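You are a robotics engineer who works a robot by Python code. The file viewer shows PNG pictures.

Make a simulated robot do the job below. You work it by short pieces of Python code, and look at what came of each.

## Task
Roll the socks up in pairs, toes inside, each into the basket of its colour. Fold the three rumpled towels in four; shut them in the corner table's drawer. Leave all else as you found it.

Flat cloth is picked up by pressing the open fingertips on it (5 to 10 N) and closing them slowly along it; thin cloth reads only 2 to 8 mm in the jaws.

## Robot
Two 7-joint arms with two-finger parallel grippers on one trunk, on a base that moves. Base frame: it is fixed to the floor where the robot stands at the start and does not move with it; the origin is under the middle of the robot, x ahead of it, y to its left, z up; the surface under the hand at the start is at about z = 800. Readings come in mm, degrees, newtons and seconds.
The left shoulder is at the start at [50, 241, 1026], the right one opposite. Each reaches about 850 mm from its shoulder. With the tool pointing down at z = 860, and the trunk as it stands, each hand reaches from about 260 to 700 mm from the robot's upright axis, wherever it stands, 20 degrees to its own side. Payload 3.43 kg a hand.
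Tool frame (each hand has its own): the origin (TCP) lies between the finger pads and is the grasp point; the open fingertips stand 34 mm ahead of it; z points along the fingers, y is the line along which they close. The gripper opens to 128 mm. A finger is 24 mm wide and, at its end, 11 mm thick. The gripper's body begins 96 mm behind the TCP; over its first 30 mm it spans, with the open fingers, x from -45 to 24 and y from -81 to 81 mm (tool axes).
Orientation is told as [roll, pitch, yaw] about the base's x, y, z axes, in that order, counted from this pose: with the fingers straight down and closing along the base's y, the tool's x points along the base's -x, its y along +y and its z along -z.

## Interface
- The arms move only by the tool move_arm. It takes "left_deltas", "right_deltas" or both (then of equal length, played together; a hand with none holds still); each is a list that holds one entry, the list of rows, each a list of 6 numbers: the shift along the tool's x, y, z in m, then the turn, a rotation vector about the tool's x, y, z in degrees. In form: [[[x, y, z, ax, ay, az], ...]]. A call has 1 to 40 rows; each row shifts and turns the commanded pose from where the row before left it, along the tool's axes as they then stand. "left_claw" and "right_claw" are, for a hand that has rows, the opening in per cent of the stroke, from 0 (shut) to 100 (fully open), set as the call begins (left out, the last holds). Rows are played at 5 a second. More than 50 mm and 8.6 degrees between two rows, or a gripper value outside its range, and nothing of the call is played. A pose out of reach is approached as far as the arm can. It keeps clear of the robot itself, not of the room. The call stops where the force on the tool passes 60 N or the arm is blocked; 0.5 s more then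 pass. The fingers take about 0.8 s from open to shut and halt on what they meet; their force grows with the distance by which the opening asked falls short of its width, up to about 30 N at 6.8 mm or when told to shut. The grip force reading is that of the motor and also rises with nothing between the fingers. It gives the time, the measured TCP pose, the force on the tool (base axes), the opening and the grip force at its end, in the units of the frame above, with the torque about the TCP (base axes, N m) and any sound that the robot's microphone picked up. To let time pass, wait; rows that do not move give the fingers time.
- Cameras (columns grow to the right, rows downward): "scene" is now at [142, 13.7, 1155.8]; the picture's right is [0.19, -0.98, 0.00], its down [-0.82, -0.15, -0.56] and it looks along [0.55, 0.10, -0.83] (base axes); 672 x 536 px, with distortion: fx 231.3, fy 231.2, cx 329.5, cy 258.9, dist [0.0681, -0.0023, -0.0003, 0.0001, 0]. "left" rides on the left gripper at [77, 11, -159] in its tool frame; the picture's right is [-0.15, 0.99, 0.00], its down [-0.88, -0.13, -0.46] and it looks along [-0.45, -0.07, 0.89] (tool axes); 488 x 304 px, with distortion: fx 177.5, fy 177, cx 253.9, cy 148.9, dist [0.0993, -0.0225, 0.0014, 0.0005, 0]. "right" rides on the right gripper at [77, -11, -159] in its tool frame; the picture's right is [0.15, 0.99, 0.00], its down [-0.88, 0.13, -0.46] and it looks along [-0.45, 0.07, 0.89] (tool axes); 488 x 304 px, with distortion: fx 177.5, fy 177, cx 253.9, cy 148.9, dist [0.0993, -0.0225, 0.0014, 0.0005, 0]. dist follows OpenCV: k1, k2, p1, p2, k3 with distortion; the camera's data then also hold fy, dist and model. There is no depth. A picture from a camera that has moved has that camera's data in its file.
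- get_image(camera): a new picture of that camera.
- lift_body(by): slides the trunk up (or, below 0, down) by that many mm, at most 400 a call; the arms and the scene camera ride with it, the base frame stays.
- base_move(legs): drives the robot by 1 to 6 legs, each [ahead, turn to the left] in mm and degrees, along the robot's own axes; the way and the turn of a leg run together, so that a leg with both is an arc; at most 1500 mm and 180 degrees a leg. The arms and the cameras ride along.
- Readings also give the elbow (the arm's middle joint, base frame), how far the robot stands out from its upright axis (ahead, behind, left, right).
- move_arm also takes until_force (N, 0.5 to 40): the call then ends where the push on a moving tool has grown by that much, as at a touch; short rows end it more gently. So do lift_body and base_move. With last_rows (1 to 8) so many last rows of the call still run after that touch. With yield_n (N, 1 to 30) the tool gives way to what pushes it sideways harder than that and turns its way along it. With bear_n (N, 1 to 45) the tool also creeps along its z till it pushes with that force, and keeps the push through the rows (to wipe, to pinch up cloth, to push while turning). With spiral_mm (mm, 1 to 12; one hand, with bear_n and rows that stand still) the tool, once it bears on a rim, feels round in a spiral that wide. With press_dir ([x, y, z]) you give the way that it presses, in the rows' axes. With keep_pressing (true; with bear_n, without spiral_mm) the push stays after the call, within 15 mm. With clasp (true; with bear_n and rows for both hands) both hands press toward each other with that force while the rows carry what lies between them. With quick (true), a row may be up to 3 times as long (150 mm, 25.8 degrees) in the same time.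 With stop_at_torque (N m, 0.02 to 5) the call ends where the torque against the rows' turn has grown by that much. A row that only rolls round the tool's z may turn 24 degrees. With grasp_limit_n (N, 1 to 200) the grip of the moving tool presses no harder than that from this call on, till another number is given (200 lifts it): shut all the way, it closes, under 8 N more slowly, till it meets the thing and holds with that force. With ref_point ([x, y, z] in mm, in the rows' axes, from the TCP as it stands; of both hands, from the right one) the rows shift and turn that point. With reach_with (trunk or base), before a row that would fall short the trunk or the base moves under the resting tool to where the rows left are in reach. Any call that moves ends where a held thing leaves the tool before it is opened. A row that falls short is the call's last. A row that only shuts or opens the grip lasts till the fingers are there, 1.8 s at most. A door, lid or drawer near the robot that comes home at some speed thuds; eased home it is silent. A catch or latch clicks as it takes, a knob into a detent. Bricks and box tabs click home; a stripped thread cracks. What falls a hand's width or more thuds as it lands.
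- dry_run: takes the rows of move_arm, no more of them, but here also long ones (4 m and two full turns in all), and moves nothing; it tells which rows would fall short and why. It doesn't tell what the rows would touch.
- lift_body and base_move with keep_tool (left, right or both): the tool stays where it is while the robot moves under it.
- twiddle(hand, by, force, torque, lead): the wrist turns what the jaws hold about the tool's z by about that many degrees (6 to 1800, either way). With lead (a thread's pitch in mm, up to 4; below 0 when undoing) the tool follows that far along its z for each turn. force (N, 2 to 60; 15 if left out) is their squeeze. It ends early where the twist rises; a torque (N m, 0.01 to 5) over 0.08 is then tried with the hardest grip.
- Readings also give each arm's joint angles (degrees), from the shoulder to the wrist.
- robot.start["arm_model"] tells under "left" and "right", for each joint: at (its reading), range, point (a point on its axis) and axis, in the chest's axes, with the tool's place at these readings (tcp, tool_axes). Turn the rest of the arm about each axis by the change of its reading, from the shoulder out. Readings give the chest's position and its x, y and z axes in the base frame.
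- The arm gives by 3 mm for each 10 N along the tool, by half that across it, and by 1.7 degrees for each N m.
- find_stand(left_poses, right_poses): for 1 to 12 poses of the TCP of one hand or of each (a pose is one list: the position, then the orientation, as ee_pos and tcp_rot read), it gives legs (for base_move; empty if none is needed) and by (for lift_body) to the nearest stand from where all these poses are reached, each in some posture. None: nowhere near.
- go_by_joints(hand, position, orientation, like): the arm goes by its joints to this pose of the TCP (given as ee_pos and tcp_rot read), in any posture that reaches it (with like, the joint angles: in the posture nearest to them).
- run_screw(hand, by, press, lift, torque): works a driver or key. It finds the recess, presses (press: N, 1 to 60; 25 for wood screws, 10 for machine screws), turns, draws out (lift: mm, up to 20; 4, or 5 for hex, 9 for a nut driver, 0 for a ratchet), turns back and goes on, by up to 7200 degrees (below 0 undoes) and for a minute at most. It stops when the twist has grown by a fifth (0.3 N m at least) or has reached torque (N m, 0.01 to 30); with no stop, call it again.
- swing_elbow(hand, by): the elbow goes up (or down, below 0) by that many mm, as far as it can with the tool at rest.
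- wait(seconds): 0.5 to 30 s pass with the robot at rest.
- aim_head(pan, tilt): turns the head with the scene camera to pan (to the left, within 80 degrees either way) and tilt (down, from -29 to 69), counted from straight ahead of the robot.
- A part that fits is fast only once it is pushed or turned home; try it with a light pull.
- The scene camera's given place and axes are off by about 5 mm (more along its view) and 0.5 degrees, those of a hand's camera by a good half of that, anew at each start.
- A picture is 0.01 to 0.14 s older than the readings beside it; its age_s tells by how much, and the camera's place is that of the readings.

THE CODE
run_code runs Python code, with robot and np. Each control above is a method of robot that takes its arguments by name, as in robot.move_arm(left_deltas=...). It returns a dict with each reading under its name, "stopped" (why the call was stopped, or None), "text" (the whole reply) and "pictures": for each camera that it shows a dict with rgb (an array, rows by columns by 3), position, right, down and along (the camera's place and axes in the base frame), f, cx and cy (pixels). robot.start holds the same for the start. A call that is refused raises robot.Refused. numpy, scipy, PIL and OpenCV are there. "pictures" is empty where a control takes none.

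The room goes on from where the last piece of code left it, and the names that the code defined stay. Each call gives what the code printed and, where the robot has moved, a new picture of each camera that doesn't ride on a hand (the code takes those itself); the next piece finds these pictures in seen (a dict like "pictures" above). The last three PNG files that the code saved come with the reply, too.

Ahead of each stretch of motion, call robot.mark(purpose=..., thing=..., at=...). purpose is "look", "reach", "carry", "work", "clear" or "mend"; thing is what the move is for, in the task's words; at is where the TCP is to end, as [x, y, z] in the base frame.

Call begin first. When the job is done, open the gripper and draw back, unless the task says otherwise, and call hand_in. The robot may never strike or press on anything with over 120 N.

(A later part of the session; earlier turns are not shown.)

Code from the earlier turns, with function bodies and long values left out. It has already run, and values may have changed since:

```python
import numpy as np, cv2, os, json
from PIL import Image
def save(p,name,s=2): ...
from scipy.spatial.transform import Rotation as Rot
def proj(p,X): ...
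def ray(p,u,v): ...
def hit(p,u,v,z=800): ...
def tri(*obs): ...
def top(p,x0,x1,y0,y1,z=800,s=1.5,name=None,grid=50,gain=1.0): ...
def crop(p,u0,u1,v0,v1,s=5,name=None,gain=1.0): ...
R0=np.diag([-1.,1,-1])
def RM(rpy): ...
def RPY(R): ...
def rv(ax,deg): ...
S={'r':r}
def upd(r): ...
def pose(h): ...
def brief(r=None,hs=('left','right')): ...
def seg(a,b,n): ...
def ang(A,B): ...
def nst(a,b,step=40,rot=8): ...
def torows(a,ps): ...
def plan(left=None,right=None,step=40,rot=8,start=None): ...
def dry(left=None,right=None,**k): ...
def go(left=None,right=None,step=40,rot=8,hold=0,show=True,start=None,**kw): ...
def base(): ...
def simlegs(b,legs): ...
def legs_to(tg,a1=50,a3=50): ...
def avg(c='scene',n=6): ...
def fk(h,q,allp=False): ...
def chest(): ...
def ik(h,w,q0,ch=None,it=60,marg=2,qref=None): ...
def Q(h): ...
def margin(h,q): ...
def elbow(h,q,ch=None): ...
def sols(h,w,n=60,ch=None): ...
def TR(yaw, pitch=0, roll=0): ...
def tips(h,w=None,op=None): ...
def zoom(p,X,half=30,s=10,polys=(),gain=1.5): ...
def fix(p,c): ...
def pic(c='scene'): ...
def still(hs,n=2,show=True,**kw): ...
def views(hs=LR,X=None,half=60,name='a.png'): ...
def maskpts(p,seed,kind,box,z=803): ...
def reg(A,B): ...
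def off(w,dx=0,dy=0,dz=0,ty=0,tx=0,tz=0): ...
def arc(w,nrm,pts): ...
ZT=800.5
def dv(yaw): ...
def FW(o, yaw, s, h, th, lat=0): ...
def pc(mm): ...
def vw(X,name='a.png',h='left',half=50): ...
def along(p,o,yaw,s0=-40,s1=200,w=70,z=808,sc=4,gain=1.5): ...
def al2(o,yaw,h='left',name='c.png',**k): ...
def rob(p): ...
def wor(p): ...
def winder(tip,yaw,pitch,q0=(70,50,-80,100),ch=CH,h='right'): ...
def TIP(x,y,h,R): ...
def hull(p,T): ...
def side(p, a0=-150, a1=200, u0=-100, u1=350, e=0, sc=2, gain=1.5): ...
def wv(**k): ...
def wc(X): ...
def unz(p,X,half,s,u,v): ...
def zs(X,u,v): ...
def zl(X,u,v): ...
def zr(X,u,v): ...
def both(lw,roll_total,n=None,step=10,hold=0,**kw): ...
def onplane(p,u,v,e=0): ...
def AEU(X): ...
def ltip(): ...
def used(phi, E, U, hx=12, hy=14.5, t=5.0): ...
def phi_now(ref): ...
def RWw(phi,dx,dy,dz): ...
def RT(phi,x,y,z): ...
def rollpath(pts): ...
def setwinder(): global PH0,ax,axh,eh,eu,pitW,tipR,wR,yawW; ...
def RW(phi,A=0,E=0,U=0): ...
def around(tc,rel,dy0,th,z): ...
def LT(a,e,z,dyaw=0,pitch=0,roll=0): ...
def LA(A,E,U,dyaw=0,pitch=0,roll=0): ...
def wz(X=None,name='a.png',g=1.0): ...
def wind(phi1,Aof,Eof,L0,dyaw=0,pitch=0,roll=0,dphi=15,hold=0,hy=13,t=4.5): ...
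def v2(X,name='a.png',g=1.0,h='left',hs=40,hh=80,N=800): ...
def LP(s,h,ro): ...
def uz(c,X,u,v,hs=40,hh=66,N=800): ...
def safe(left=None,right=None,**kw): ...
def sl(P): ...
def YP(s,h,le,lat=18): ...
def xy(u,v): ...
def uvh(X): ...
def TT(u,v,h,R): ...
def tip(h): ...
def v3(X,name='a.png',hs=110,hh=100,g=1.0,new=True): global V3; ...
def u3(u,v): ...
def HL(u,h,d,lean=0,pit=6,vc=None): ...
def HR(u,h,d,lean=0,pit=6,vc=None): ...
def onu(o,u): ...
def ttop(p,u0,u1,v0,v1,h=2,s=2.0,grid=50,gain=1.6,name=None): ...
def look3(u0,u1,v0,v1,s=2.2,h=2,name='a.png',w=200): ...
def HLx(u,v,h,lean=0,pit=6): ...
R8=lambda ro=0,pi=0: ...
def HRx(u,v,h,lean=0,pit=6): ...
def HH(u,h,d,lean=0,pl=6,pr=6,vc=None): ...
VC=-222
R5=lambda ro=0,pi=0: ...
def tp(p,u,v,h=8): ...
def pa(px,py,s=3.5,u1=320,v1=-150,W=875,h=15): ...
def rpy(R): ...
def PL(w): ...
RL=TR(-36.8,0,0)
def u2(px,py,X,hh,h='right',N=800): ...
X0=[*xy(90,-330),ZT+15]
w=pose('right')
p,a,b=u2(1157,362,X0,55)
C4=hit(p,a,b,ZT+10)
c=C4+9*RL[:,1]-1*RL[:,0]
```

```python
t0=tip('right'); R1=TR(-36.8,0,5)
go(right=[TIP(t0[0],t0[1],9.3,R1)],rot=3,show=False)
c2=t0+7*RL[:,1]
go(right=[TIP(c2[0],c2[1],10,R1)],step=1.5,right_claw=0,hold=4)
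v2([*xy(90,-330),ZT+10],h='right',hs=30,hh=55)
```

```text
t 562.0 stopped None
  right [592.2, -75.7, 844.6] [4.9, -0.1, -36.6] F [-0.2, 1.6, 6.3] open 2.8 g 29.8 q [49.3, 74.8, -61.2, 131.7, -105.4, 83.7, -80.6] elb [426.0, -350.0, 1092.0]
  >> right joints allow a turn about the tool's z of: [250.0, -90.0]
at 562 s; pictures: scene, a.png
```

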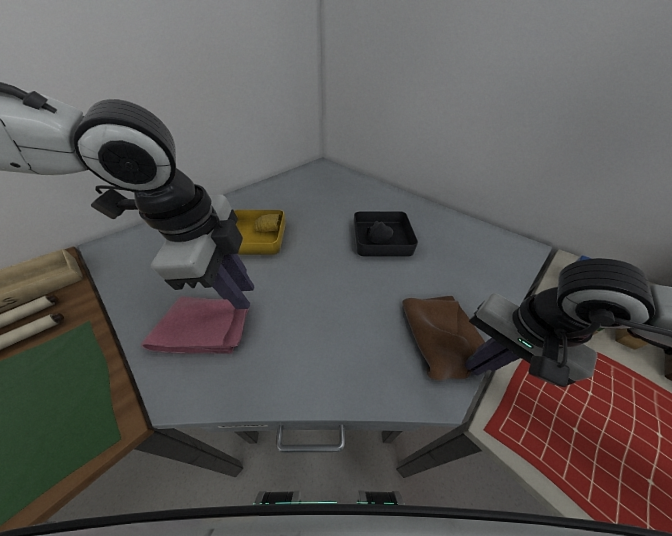

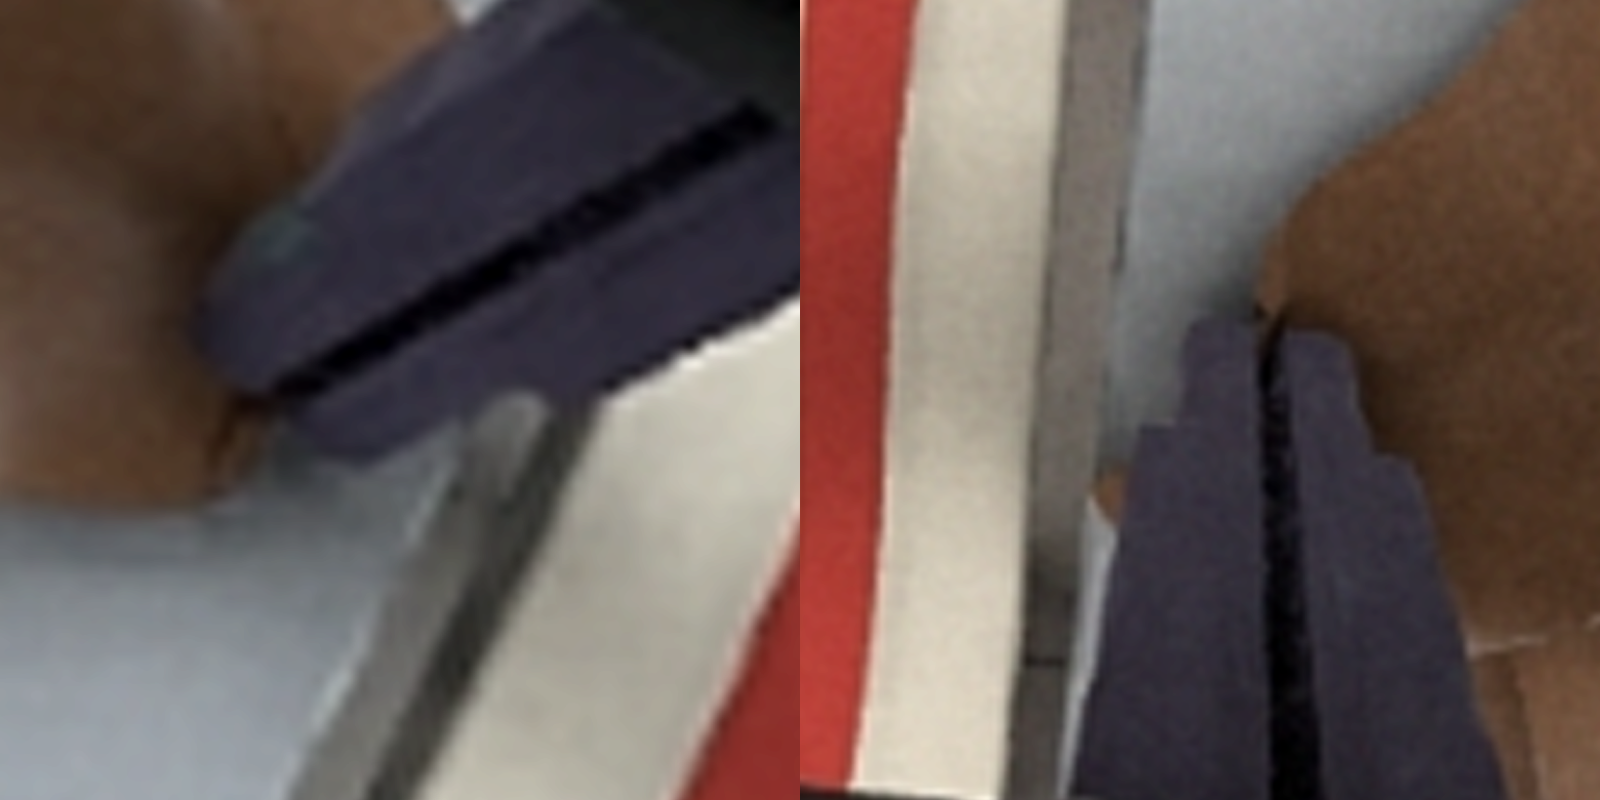

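```python
rw=[TT(100,-315,60,TR(-40,0,2)),TT(140,-280,180,TR(-70,0,0)),TT(200,-215,330,TR(-150,0,0)),TT(240,-150,440,TR(-261.8,8,0))]
l0=pose('left'); l1=TT(215,70,150,TR(-72,68,0)); ls=seg(l0,l1,6)
lw=[l0,ls[0],ls[2],l1]
robot.mark(purpose='mend',thing='brown towel: lift it by a corner to fold it anew',at=list(rw[-1][0].round()))
if safe(left=lw,right=rw,step=[20,30,30,25],rot=8.5,left_claw=pc(50),hold=2):
    upd(robot.wait(seconds=2))
    v3(tip('right')-[0,0,230],hs=125,hh=110)
```

```text
t 569.2 stopped None
  left [648.6, 361.6, 962.9] [-0.6, -68.0, -71.3] F [-1.4, -0.8, 5.0] open 49.9 g 0.0 q [82.4, 68.2, -98.7, 106.8, 155.0, -39.2, -85.4] elb [323.0, 704.0, 1128.0]
  right [717.2, 112.2, 1270.5] [0.4, -8.0, 98.2] F [-0.9, -0.6, -0.2] open 2.8 g 30.4 q [138.4, 13.7, -112.7, 49.4, -40.9, 109.2, 127.9] elb [518.0, -94.0, 1371.0]
  >> left joints allow a turn about the tool's z of: [100.0, -260.0] | right joints allow a turn about the tool's z of: [50.0, -300.0]
at 572 s; pictures: scene, a.png
```

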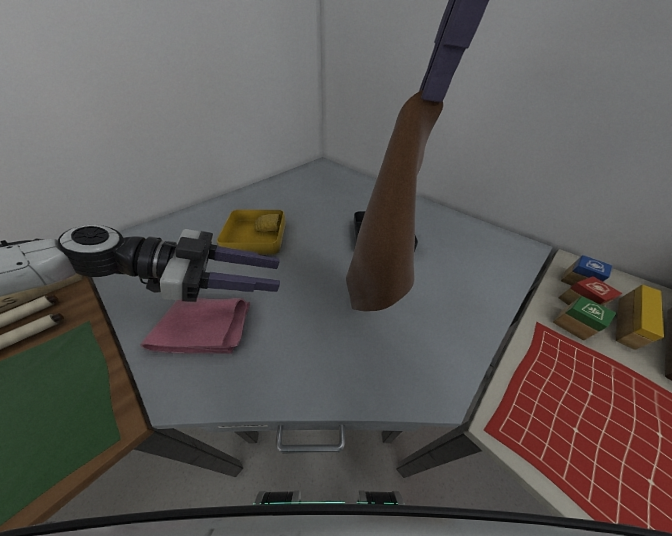

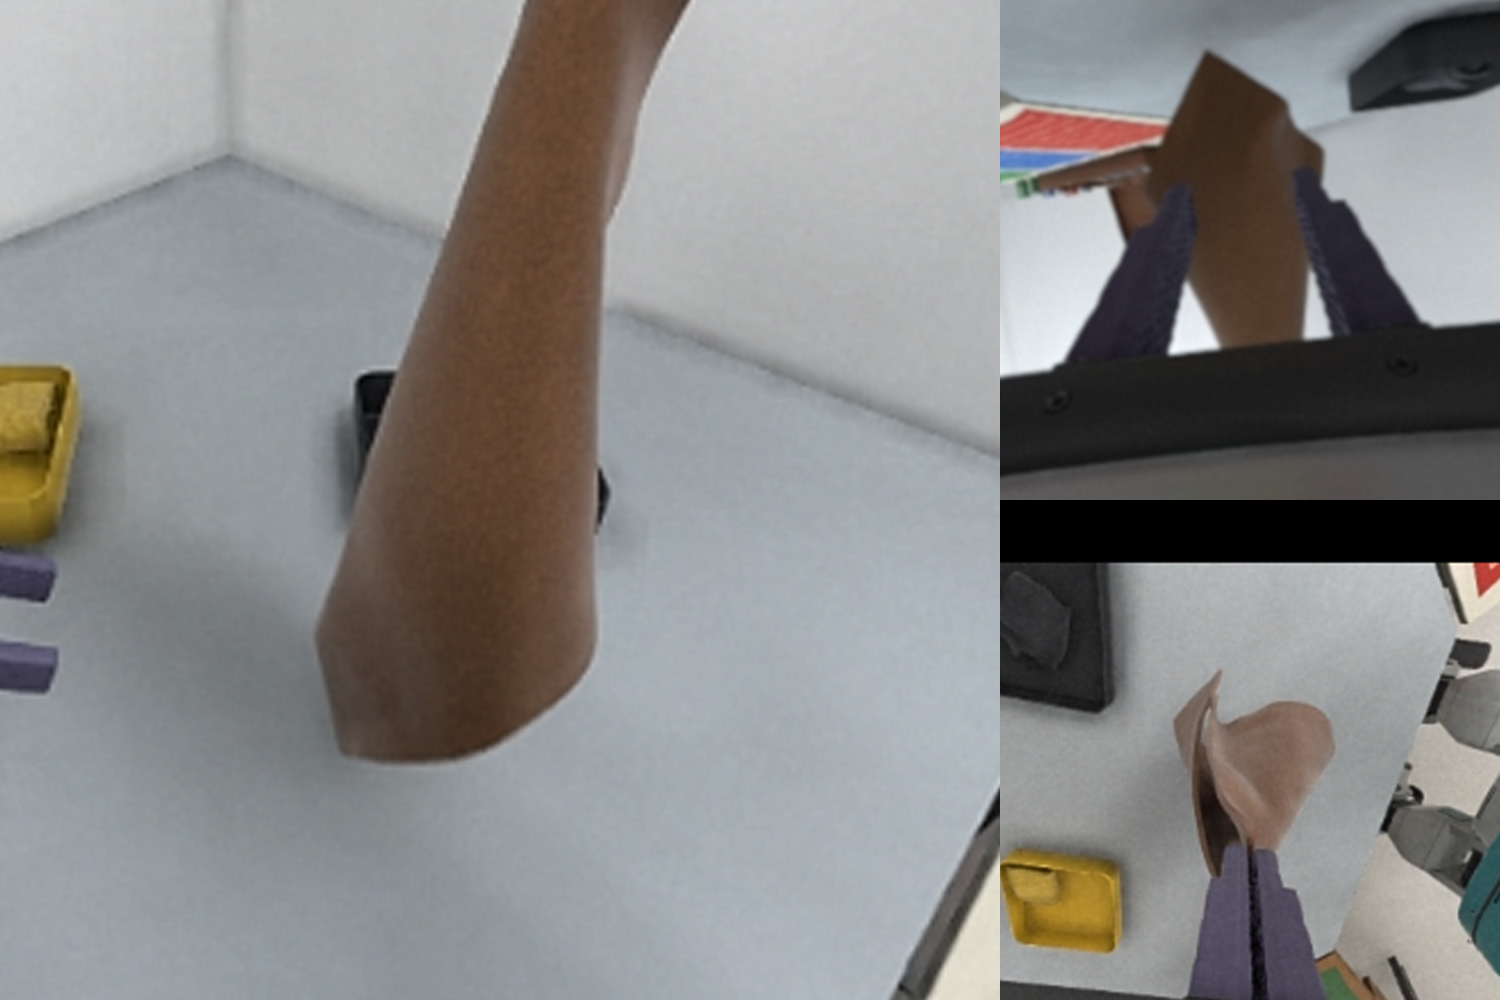

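```python
for cc in('scene','left','right'): S[cc]=avg(cc,8)
X=tip('right')-[0,0,260]
Image.fromarray(np.hstack([zoom(S['right'],X,55,8,gain=1.6),zoom(S['left'],tip('right')-[0,0,320],55,8,gain=2.0)])).save('a.png')
Xr=X; Xl=tip('right')-[0,0,320]
print(uvh(S['right']['position']),uvh(S['left']['position']))
```

```text
[ 255.3 -254.8  616.7] [190.5 276.4 150.8]
at 576 s; pictures: a.png
```

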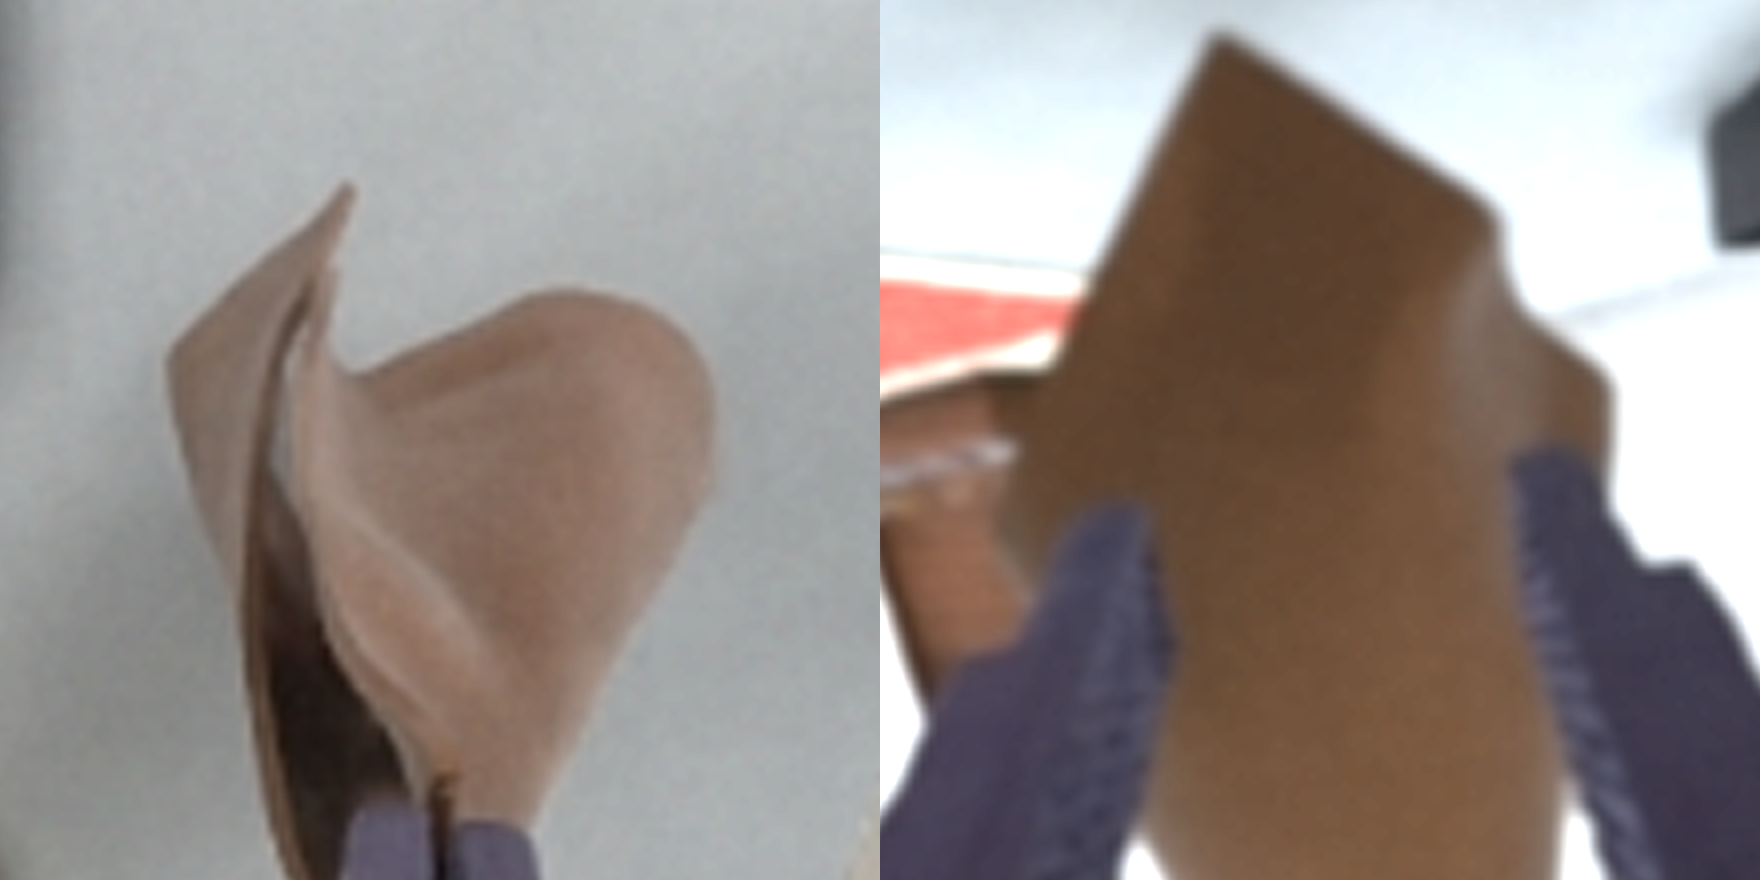

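```python
tr_=tip('right'); print(uvh(tr_))
def atd(o,d):
    p,a,b=o; r=ray(p,a,b); w_=p['position']-tr_; B=r@w_; t=-B+np.sqrt(B*B-w_@w_+d*d); return p['position']+t*r
R_=lambda px,py: unz(S['right'],Xr,55,8,px,py); L_=lambda px,py: unz(S['left'],Xl,55,8,px-880,py)
for nm,o,d in [('A',R_(348,185),355),('bend',R_(167,365),360),('B',R_(335,265),240),('edge',R_(255,470),200)]:
    print(nm,uvh(atd(o,d)))
for nm,a,b in [('bend',R_(167,365),L_(1612,385)),('A?',R_(348,185),L_(1495,210))]:
    X,e=tri(a,b); print(nm,uvh(X),e,np.linalg.norm(X-tr_))
print(proj(S['left'],atd(R_(348,185),355)),L_(1495,210)[1:])
```

```text
[ 242.3 -151.4  436.2]
A [ 282.  -200.5   86.9]
bend [ 336.9 -140.5   89.1]
B [ 277.6 -195.   202.9]
edge [ 290.7 -153.2  242.2]
bend [ 332.1 -145.6  110.2] [1.6, 1.6] 338.23912070491593
A? [ 298.3 -192.6   44.5] [14.6, 14.6] 397.8953915784981
[263.5857747 108.5588652] (273.875, 90.25)
at 576 s; pictures: none, as the robot has not moved
```

```python
rw=[TT(250,-145,440,TR(-190,3,0)),TT(258,-138,440,TR(-120,0,0)),TT(265,-130,440,TR(-47,0,0))]
Rl=TR(-85,72); dl=Rl[:,2]
Ap=np.r_[xy(205,-108),ZT+112+15]
l0=pose('left'); l1=(Ap-(75+34)*dl,Rl); ls=seg(l0,l1,4)
robot.mark(purpose='mend',thing='brown towel, second corner',at=list(l1[0].round()))
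if safe(left=[ls[0],ls[1],l1],right=rw,step=20,rot=8.5,hold=2):
    upd(robot.wait(seconds=2))
    v3(Ap,hs=70,hh=70)
```

```text
t 582.2 stopped None
  left [663.9, 257.0, 961.2] [-0.4, -72.0, -84.6] F [-0.3, 0.7, 5.6] open 49.9 g 0.0 q [65.7, 48.8, -77.9, 97.4, 142.9, -46.8, -78.7] elb [400.0, 655.0, 1063.0]
  right [736.3, 141.2, 1274.0] [-0.1, 0.3, -47.3] F [-0.4, -0.1, -0.6] open 2.8 g 29.9 q [137.4, -4.6, -133.8, 26.6, -29.4, 115.5, -98.4] elb [514.0, 1.0, 1366.0]
  >> left joints allow a turn about the tool's z of: [110.0, -260.0] | right joints allow a turn about the tool's z of: [270.0, -70.0]
at 585 s; pictures: scene, a.png
```

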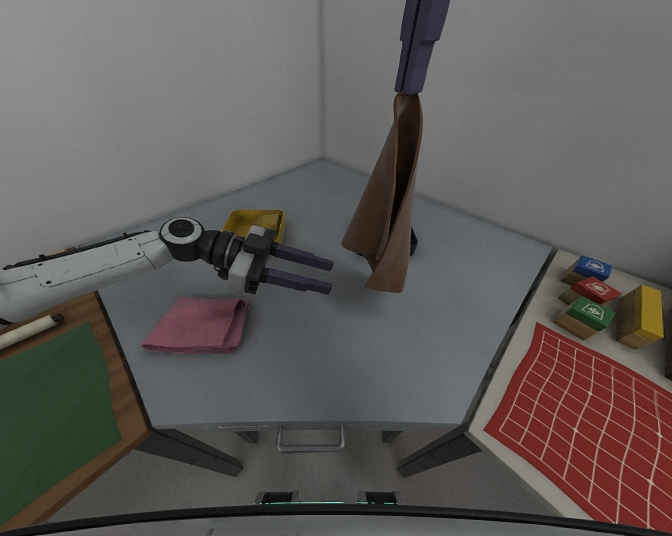

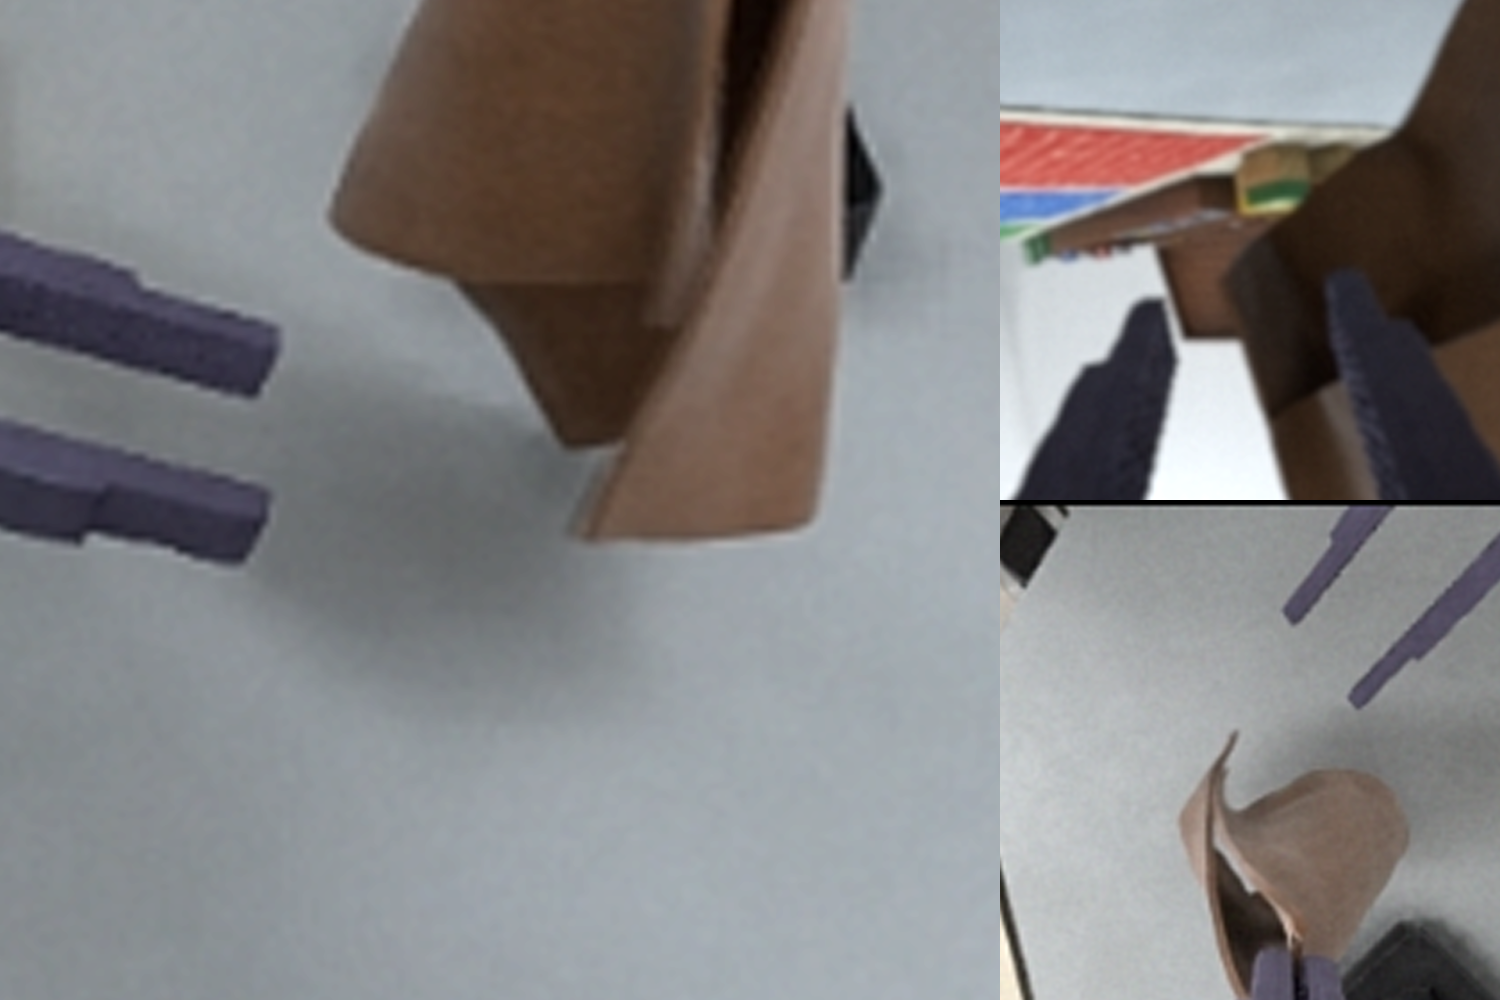

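```python
tr_=tip('right'); w=pose('left')
for nm,o in {'A':[(583,540),(1237,733)],'A3':[(583,540),(1237,733),(1262,240)],'bend':[(815,522),(1180,822)],'bend3':[(815,522),(1180,822),(1228,283)]}.items():
    a,e=tri(*[u3(*x) for x in o]); print(nm,uvh(a),e,round(np.linalg.norm(a-tr_)),(w[1].T@(a-w[0])).round(1))
print(uvh(tip('left')))
```

```text
A [ 189.7 -116.9  132.7] [9.6, 9.6] 316 [ -8.  -14.2 116.2]
A3 [ 198.9 -119.   122.1] [10.4, 13.1, 10.4] 325 [  1.6  -4.9 121. ]
bend [ 197.2 -186.3  130.2] [5.0, 5.0] 322 [-26.8  -2.9 182.5]
bend3 [ 190.2 -182.9  139.2] [4.5, 9.1, 7.3] 314 [-34.4 -10.1 176.9]
[208.4 -37.1 150.4]
at 585 s; pictures: none, as the robot has not moved
```

```python
for i in range(3):
    a=pic('right'); b=pic('right'); print(np.abs(cv2.GaussianBlur(a['rgb'].astype(float),(5,5),0)-cv2.GaussianBlur(S['right']['rgb'].astype(float),(5,5),0)).max())
v3(Ap,hs=45,hh=50)
```

```text
21.49609375
22.671875
34.46484375
at 585 s; pictures: a.png
```

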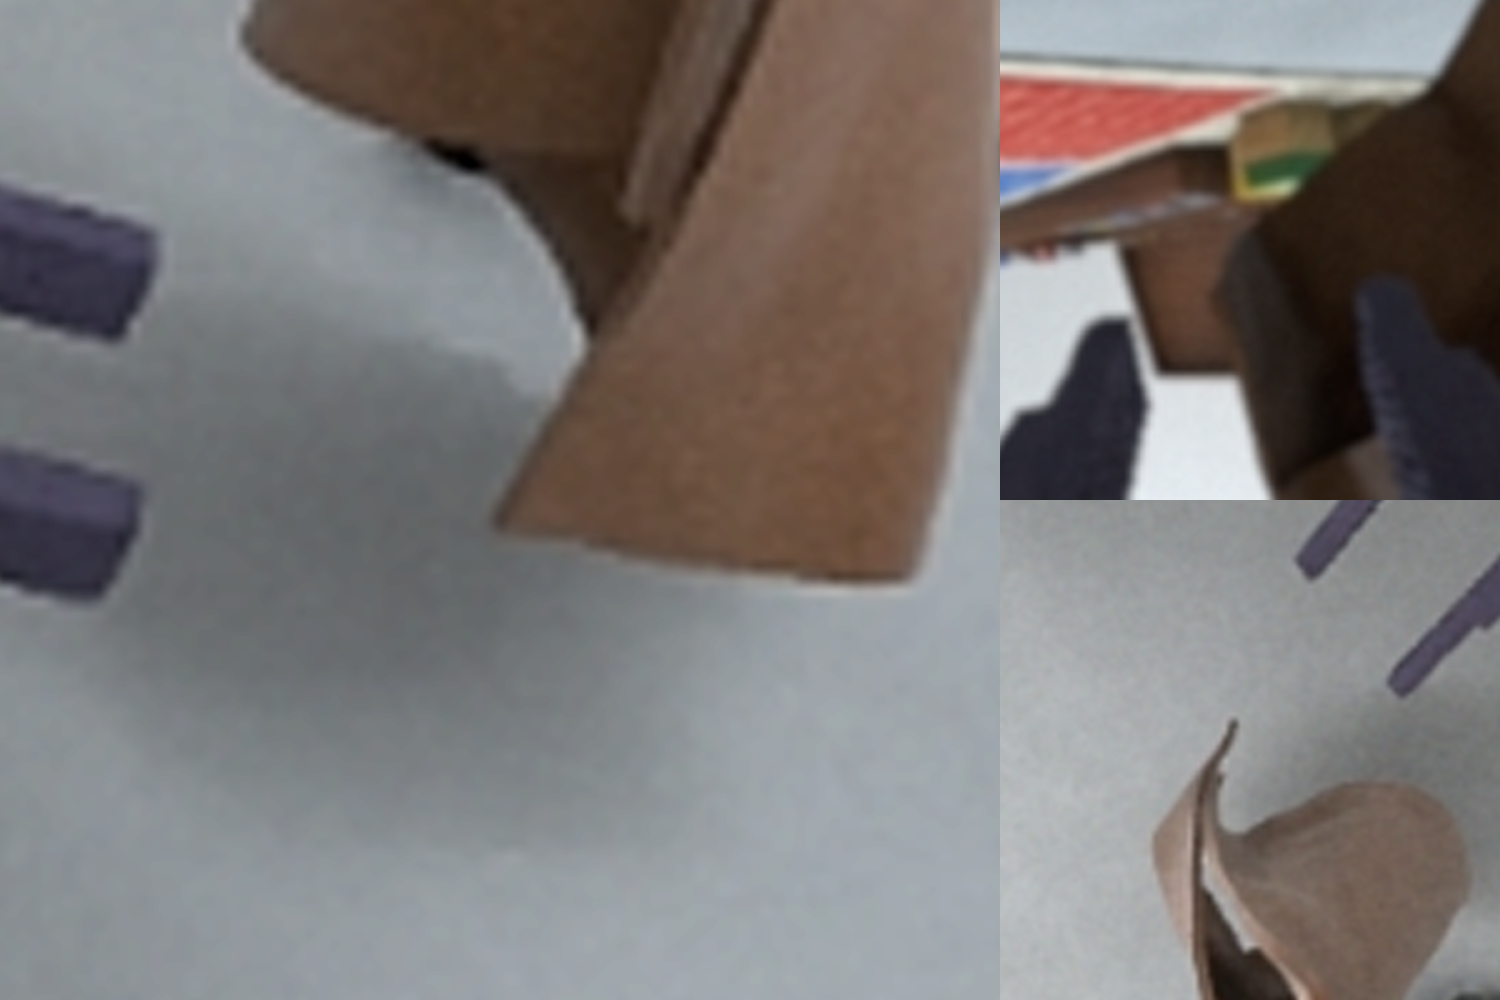

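```python
for nm,o in {'A':[(497,530),(1236,720)],'A3':[(497,530),(1236,720),(1253,228)],'Alr':[(1236,720),(1253,228)],'bend3':[(917,578),(1153,838),(1216,292)]}.items():
    a,e=tri(*[u3(*x) for x in o]); print(nm,uvh(a),e,round(np.linalg.norm(a-tr_)),(w[1].T@(a-w[0])).round(1))
print(uvh(tri(u3(1305,572),u3(125,550))[0]),uvh(w[0]+w[1]@[0,-30,34]))
```

```text
A [ 190.4 -102.5  138.9] [0.4, 0.4] 311 [ -9.4 -14.4 100.6]
A3 [ 199.3 -104.6  122.4] [3.4, 9.7, 7.6] 325 [  5.8  -5.3 107.2]
Alr [ 198.1 -103.9  120.3] [8.5, 8.5] 328 [  8.   -6.6 107.2]
bend3 [ 187.  -173.8  135.4] [3.3, 6.6, 4.4] 317 [-28.1 -13.8 169.6]
[176.7 -37.8 150.5] [178.5 -35.5 150.4]
at 585 s; pictures: none, as the robot has not moved
```

```python
Rl=TR(-83,72)
robot.mark(purpose='mend',thing='brown towel, second corner',at=list(TT(189,-130,151,Rl)[0].round()))
safe(left=[TT(191,-85,156,Rl),TT(189,-130,151,Rl)],step=[18,14],left_claw=pc(42),hold=1)
v3(tip('left'),hs=45,hh=50)
```

```text
t 586.9 stopped None
  left [656.3, 161.9, 962.1] [-0.6, -72.0, -82.5] F [-0.5, 1.0, 5.8] open 41.9 g 0.0 q [69.7, 38.9, -85.0, 102.5, 134.1, -30.7, -66.5] elb [443.0, 619.0, 1063.0]
  >> left joints allow a turn about the tool's z of: [120.0, -260.0]
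at 588 s; pictures: scene, a.png
```

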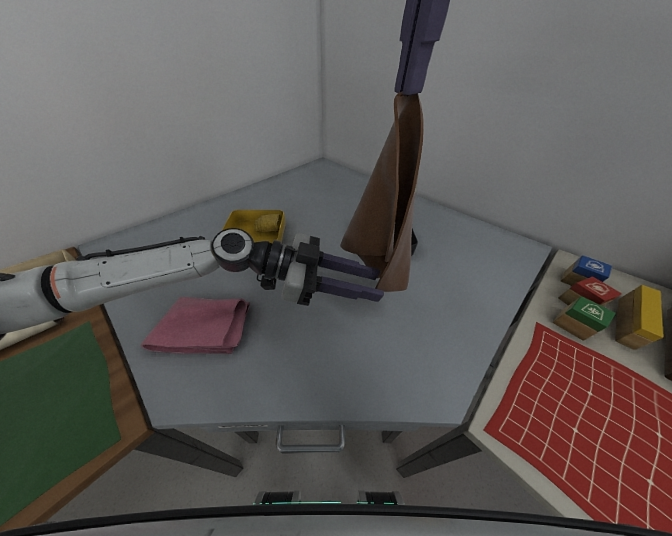

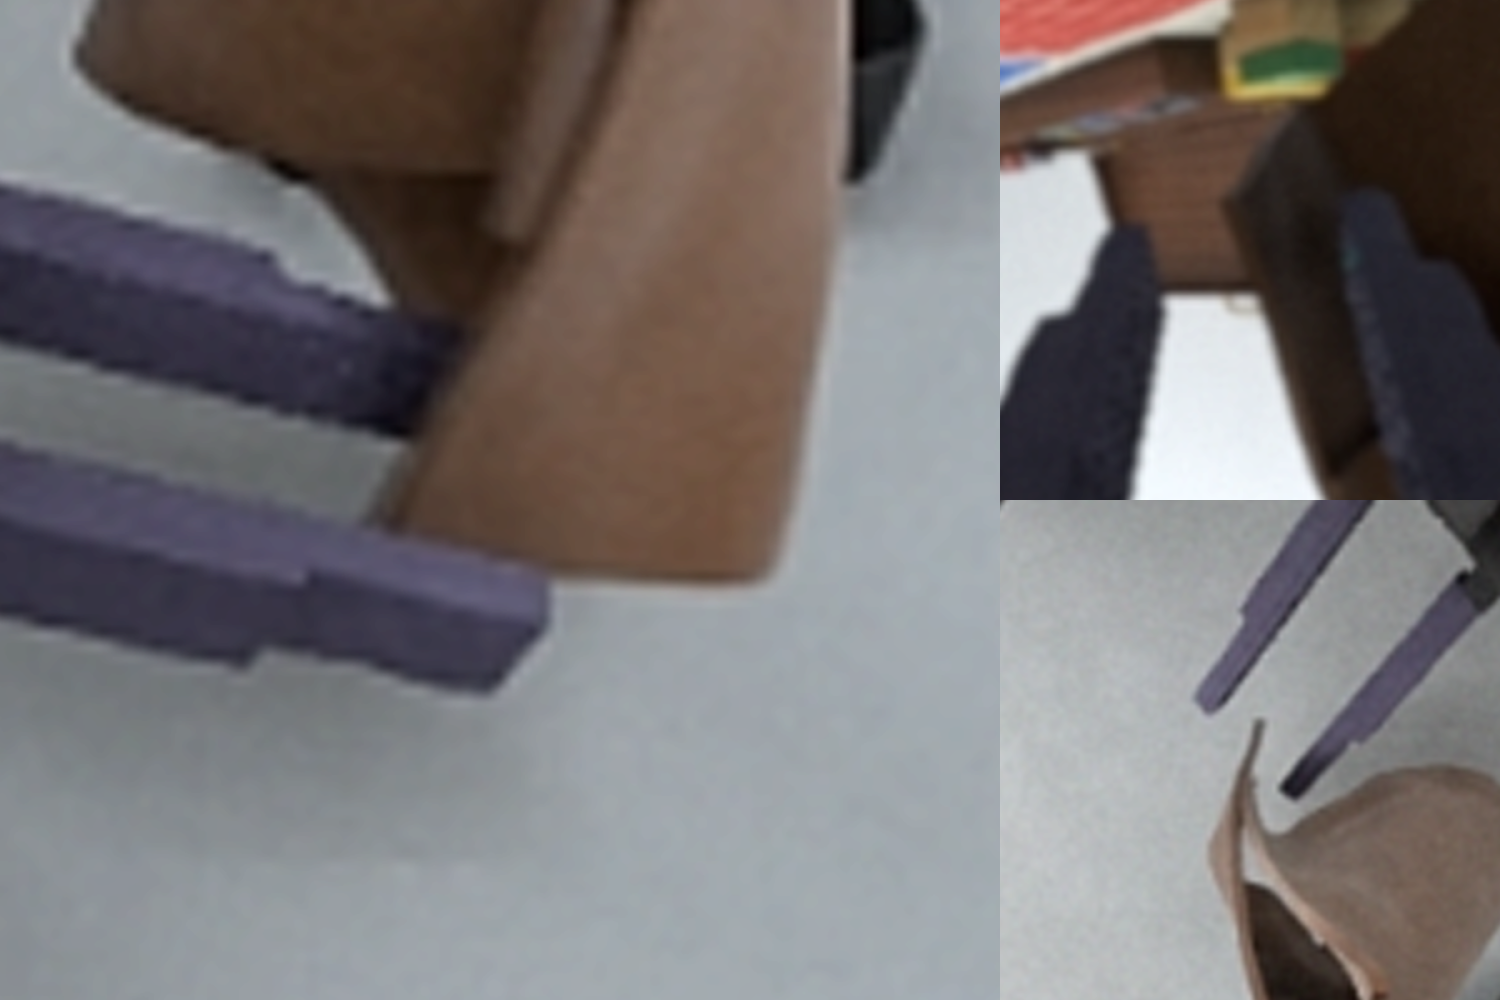

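```python
w=pose('left')
a,e=tri(u3(1260,720),u3(1226,205)); print(uvh(a),e,(w[1].T@(a-w[0])).round(1))
a2,e=tri(u3(1260,720),u3(1226,205),u3(375,550)); print(uvh(a2),e,(w[1].T@(a2-w[0])).round(1))
for y in(-21,21): print(proj(S['right'],w[0]+w[1]@[-12,y,34]), u3(1215,712)[1:], u3(1285,790)[1:])
```

```text
[ 183.5 -119.2  139.2] [1.8, 1.8] [14.8 -5.2 27.2]
[ 184.9 -114.5  140.3] [5.4, 1.6, 5.0] [15.1 -3.9 22.3]
[224.27590057  64.71275725] (225.0375, 62.4375) (239.0375, 78.0375)
[237.8327813   78.52787871] (225.0375, 62.4375) (239.0375, 78.0375)
at 588 s; pictures: none, as the robot has not moved
```

```python
go(left=[off(w,tx=3,ty=-2,tz=15)],step=10,show=False)
still(['left'],3,left_claw=0,grasp_limit_n=200)
v3(tip('left'),hs=45,hh=50); print(np.linalg.norm(tip('left')-tip('right')))
```

```text
t 589.9 stopped None
  left [655.9, 149.1, 954.6] [0.4, -72.0, -83.5] F [-0.8, -0.2, 5.8] open 3.1 g 29.7 q [69.1, 36.9, -85.7, 101.9, 132.5, -29.0, -66.0] elb [449.0, 611.0, 1058.0]
  >> left joints allow a turn about the tool's z of: [120.0, -260.0]
306.7366559038611
at 591 s; pictures: scene, a.png
```

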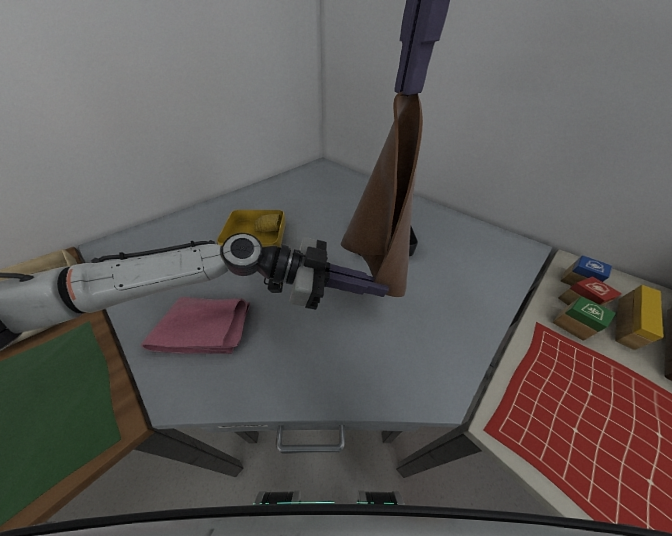

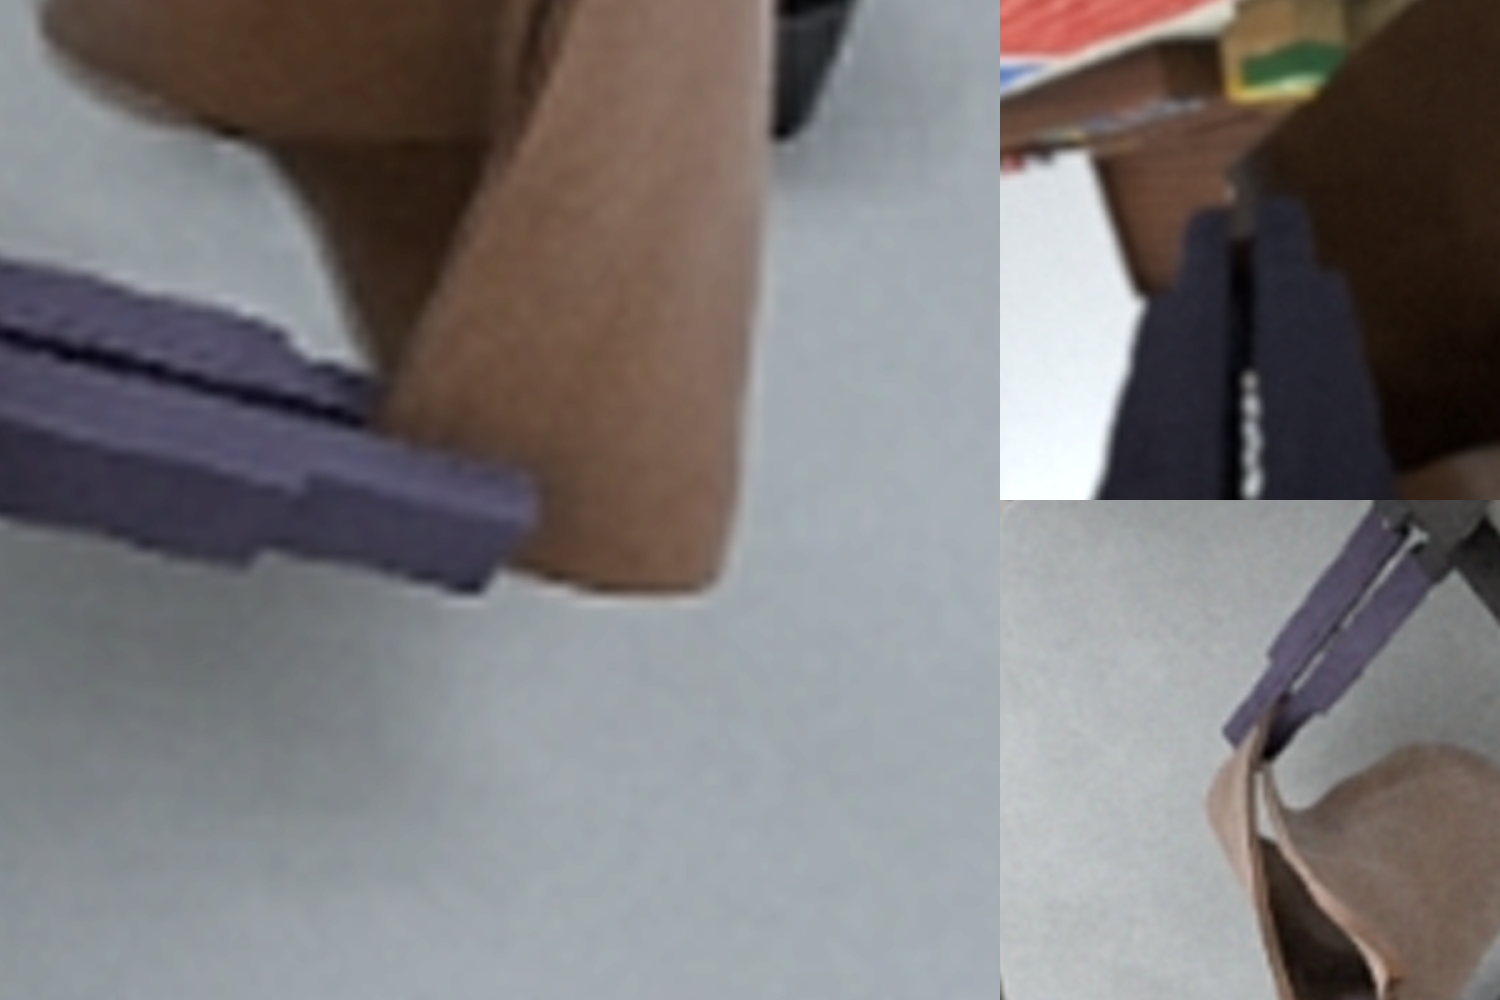

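```python
def HRx(u,v,h,lean=0,pit=6): return TT(u,v,h,TR(98.2,pit,-lean))
lw=[TT(198,-100,180,TR(-82,58)),TT(215,-50,245,TR(-82,35)),HLx(225,0,315,0,8)]
rw=[TT(258,-165,425,TR(-115,0)),TT(245,-235,380,TR(-190,3)),HRx(225,-292,315,0,14)]
robot.mark(purpose='mend',thing='brown towel: spread it by two corners',at=list(rw[-1][0].round()))
if safe(left=lw,right=rw,step=22,rot=8.5,hold=3):
    upd(robot.wait(seconds=1))
    v3(np.r_[xy(225,-146),1000],hs=150,hh=130)
```

```text
t 596.8 stopped None
  left [677.2, 267.9, 1148.9] [0.1, -7.9, -81.7] F [-0.8, -0.1, 1.9] open 3.1 g 29.7 q [126.9, 16.5, -102.3, 75.0, 128.4, -91.6, -32.5] elb [465.0, 511.0, 1328.0]
  right [721.0, -33.4, 1149.1] [-0.3, -13.9, 98.3] F [-0.7, 1.1, 1.2] open 2.8 g 29.8 q [141.4, 45.5, -125.6, 83.1, -45.4, 91.8, 120.3] elb [484.0, -255.0, 1321.0]
  >> left joints allow a turn about the tool's z of: [150.0, -220.0] | right joints allow a turn about the tool's z of: [60.0, -300.0]
at 599 s; pictures: scene, a.png
```

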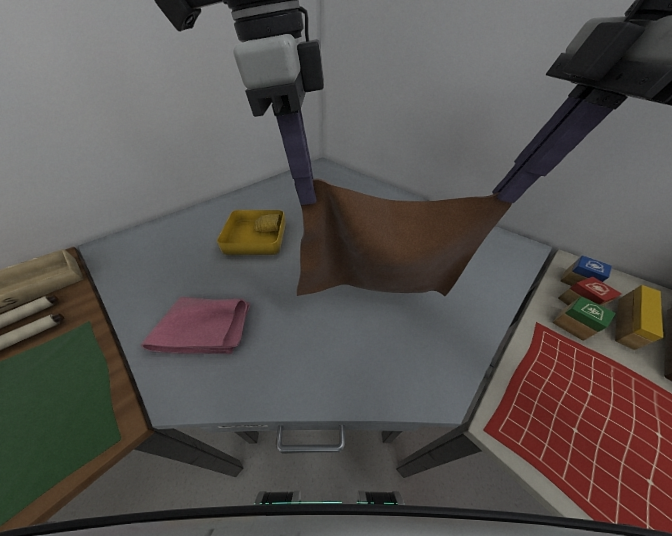

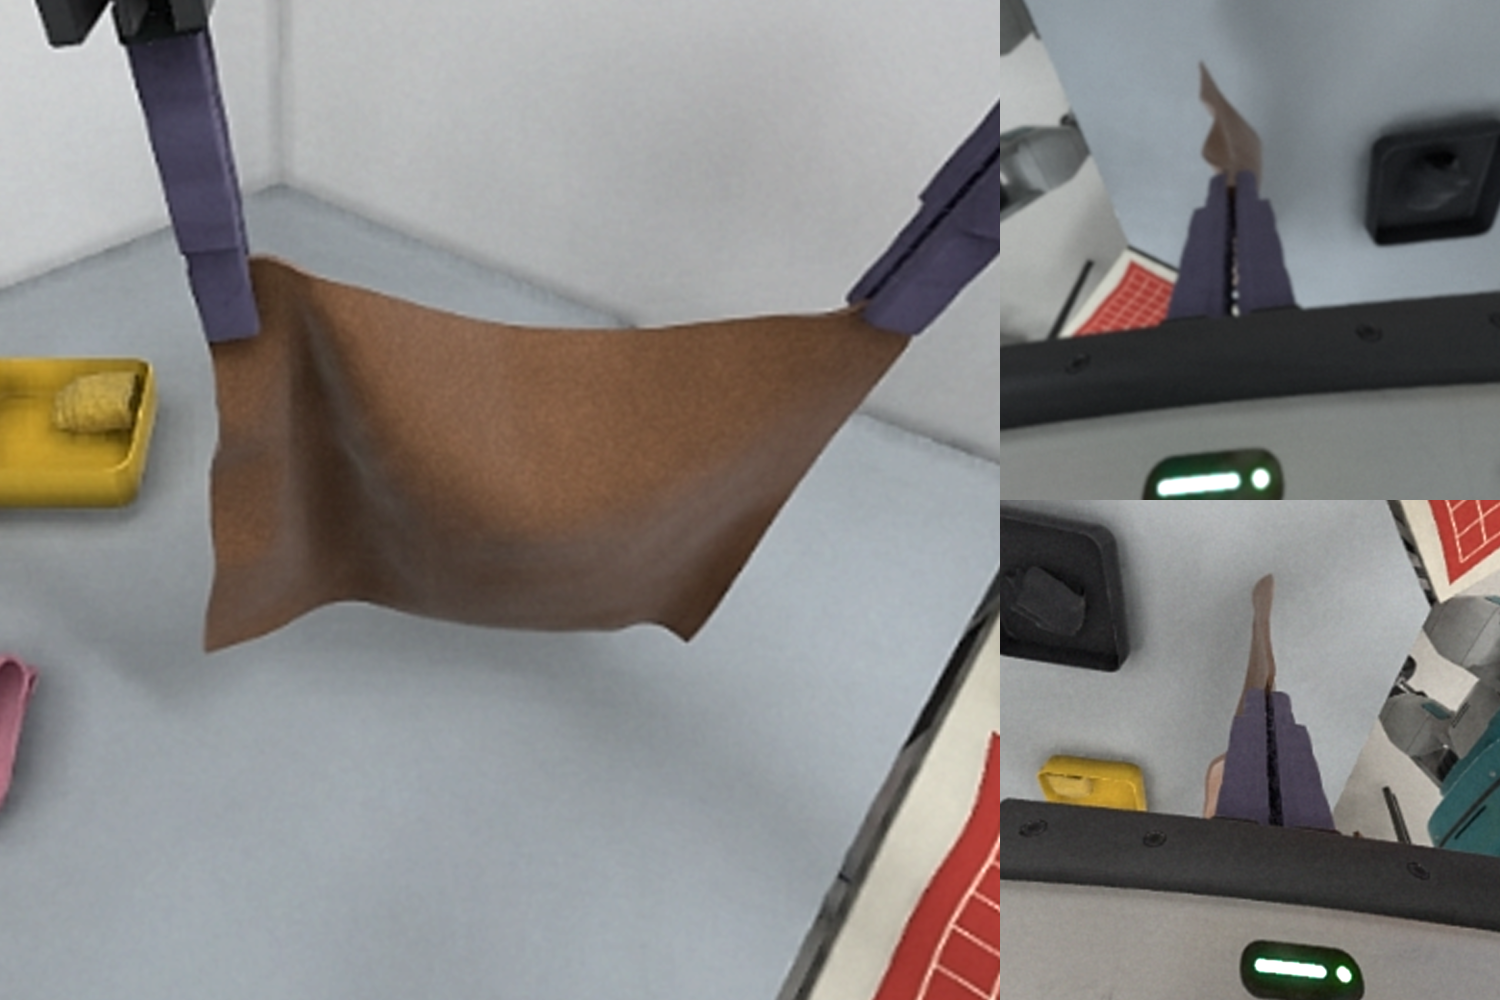

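```python
for uv in[(207,651),(690,640),(540,628),(350,602),(250,257),(560,328),(860,307),(908,335),(212,342)]: print(uv,onu(u3(*uv),225))
print('BL',uvh(tri(u3(207,651),u3(1202,62))[0]),'BR',uvh(tri(u3(690,640),u3(1270,576))[0]))
print(uvh(tip('left')),uvh(tip('right')))
```

```text
(207, 651) [225.   29.9  59.7]
(690, 640) [ 225.  -291.3   75.2]
(540, 628) [ 225.  -191.5   86.6]
(350, 602) [225.  -65.8 112.4]
(250, 257) [225.  -12.9 341.9]
(560, 328) [ 225.  -152.1  307.8]
(860, 307) [ 225.  -277.8  315.8]
(908, 335) [ 225.  -305.2  301.6]
(212, 342) [225.    6.7 301. ]
BL [201.6  29.2  89.3] BR [ 230.8 -295.8   67.6]
[225.2  -0.7 314.6] [ 225.6 -292.3  315.8]
at 599 s; pictures: none, as the robot has not moved
```

```python
def HH(u,h,d,lean=0,pl=8,pr=14,vc=None,dl=0):
    vc=VC if vc is None else vc
    return HLx(u,vc+d/2,h-dl,lean,pl),HRx(u,vc-d/2,h,lean,pr)
VC=-178; D_=300
P1=[HH(150,300,D_,0,10,14,-165,10),HH(80,272,D_,0,10,14,None,15)]
P2=[HH(u,h,D_,0,10,12,None,15) for u,h in[(100,243),(150,222),(195,198),(252,155),(303,108)]]
P3=[HH(u,h,D_,l,8,8,None,dl) for u,h,l,dl in[(260,98,8,8),(207,68,20,4),(172,35,28,0),(163,20,30,0)]]
print(robot.dry_run(**plan([p[0] for p in P1+P2+P3],[p[1] for p in P1+P2+P3],step=70))['text'])
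robot.mark(purpose='mend',thing='brown towel: lay it flat and fold it in half',at=P3[-1][1][0].round().tolist())
if safe(left=[p[0] for p in P1],right=[p[1] for p in P1],step=[18,14],hold=2):
    safe(left=[p[0] for p in P2[:3]],right=[p[1] for p in P2[:3]],step=15,hold=1)
    v3(np.r_[xy(150,VC),860],hs=130,hh=110)
```

```text
every row is in reach
t 602.7 stopped None
  left [537.8, 221.7, 1091.6] [-0.3, -9.8, -81.6] F [-0.3, -0.5, 0.5] open 3.1 g 29.7 q [132.0, 23.8, -100.1, 111.5, 130.1, -74.7, -8.1] elb [435.0, 545.0, 1341.0]
  right [582.2, -89.2, 1106.2] [0.1, -13.9, 98.4] F [-0.5, 0.9, -0.1] open 2.8 g 30.1 q [149.9, 75.0, -119.1, 117.5, -53.1, 99.6, 135.7] elb [402.0, -353.0, 1228.0]
  >> left joints allow a turn about the tool's z of: [180.0, -210.0] | right joints allow a turn about the tool's z of: [40.0, -310.0]
t 605.4 stopped None
  left [652.1, 237.7, 1016.6] [0.1, -10.2, -82.2] F [-0.2, -0.5, 1.2] open 3.1 g 29.7 q [119.6, 19.0, -109.0, 94.4, 121.5, -70.9, -23.2] elb [482.0, 528.0, 1290.0]
  right [695.9, -72.5, 1031.4] [-0.1, -12.4, 98.2] F [-0.6, -0.1, 1.0] open 2.8 g 30.8 q [133.1, 60.9, -124.7, 101.1, -59.9, 83.5, 123.7] elb [468.0, -311.0, 1252.0]
  >> left joints allow a turn about the tool's z of: [150.0, -220.0] | right joints allow a turn about the tool's z of: [50.0, -300.0]
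at 606 s; pictures: scene, a.png
```

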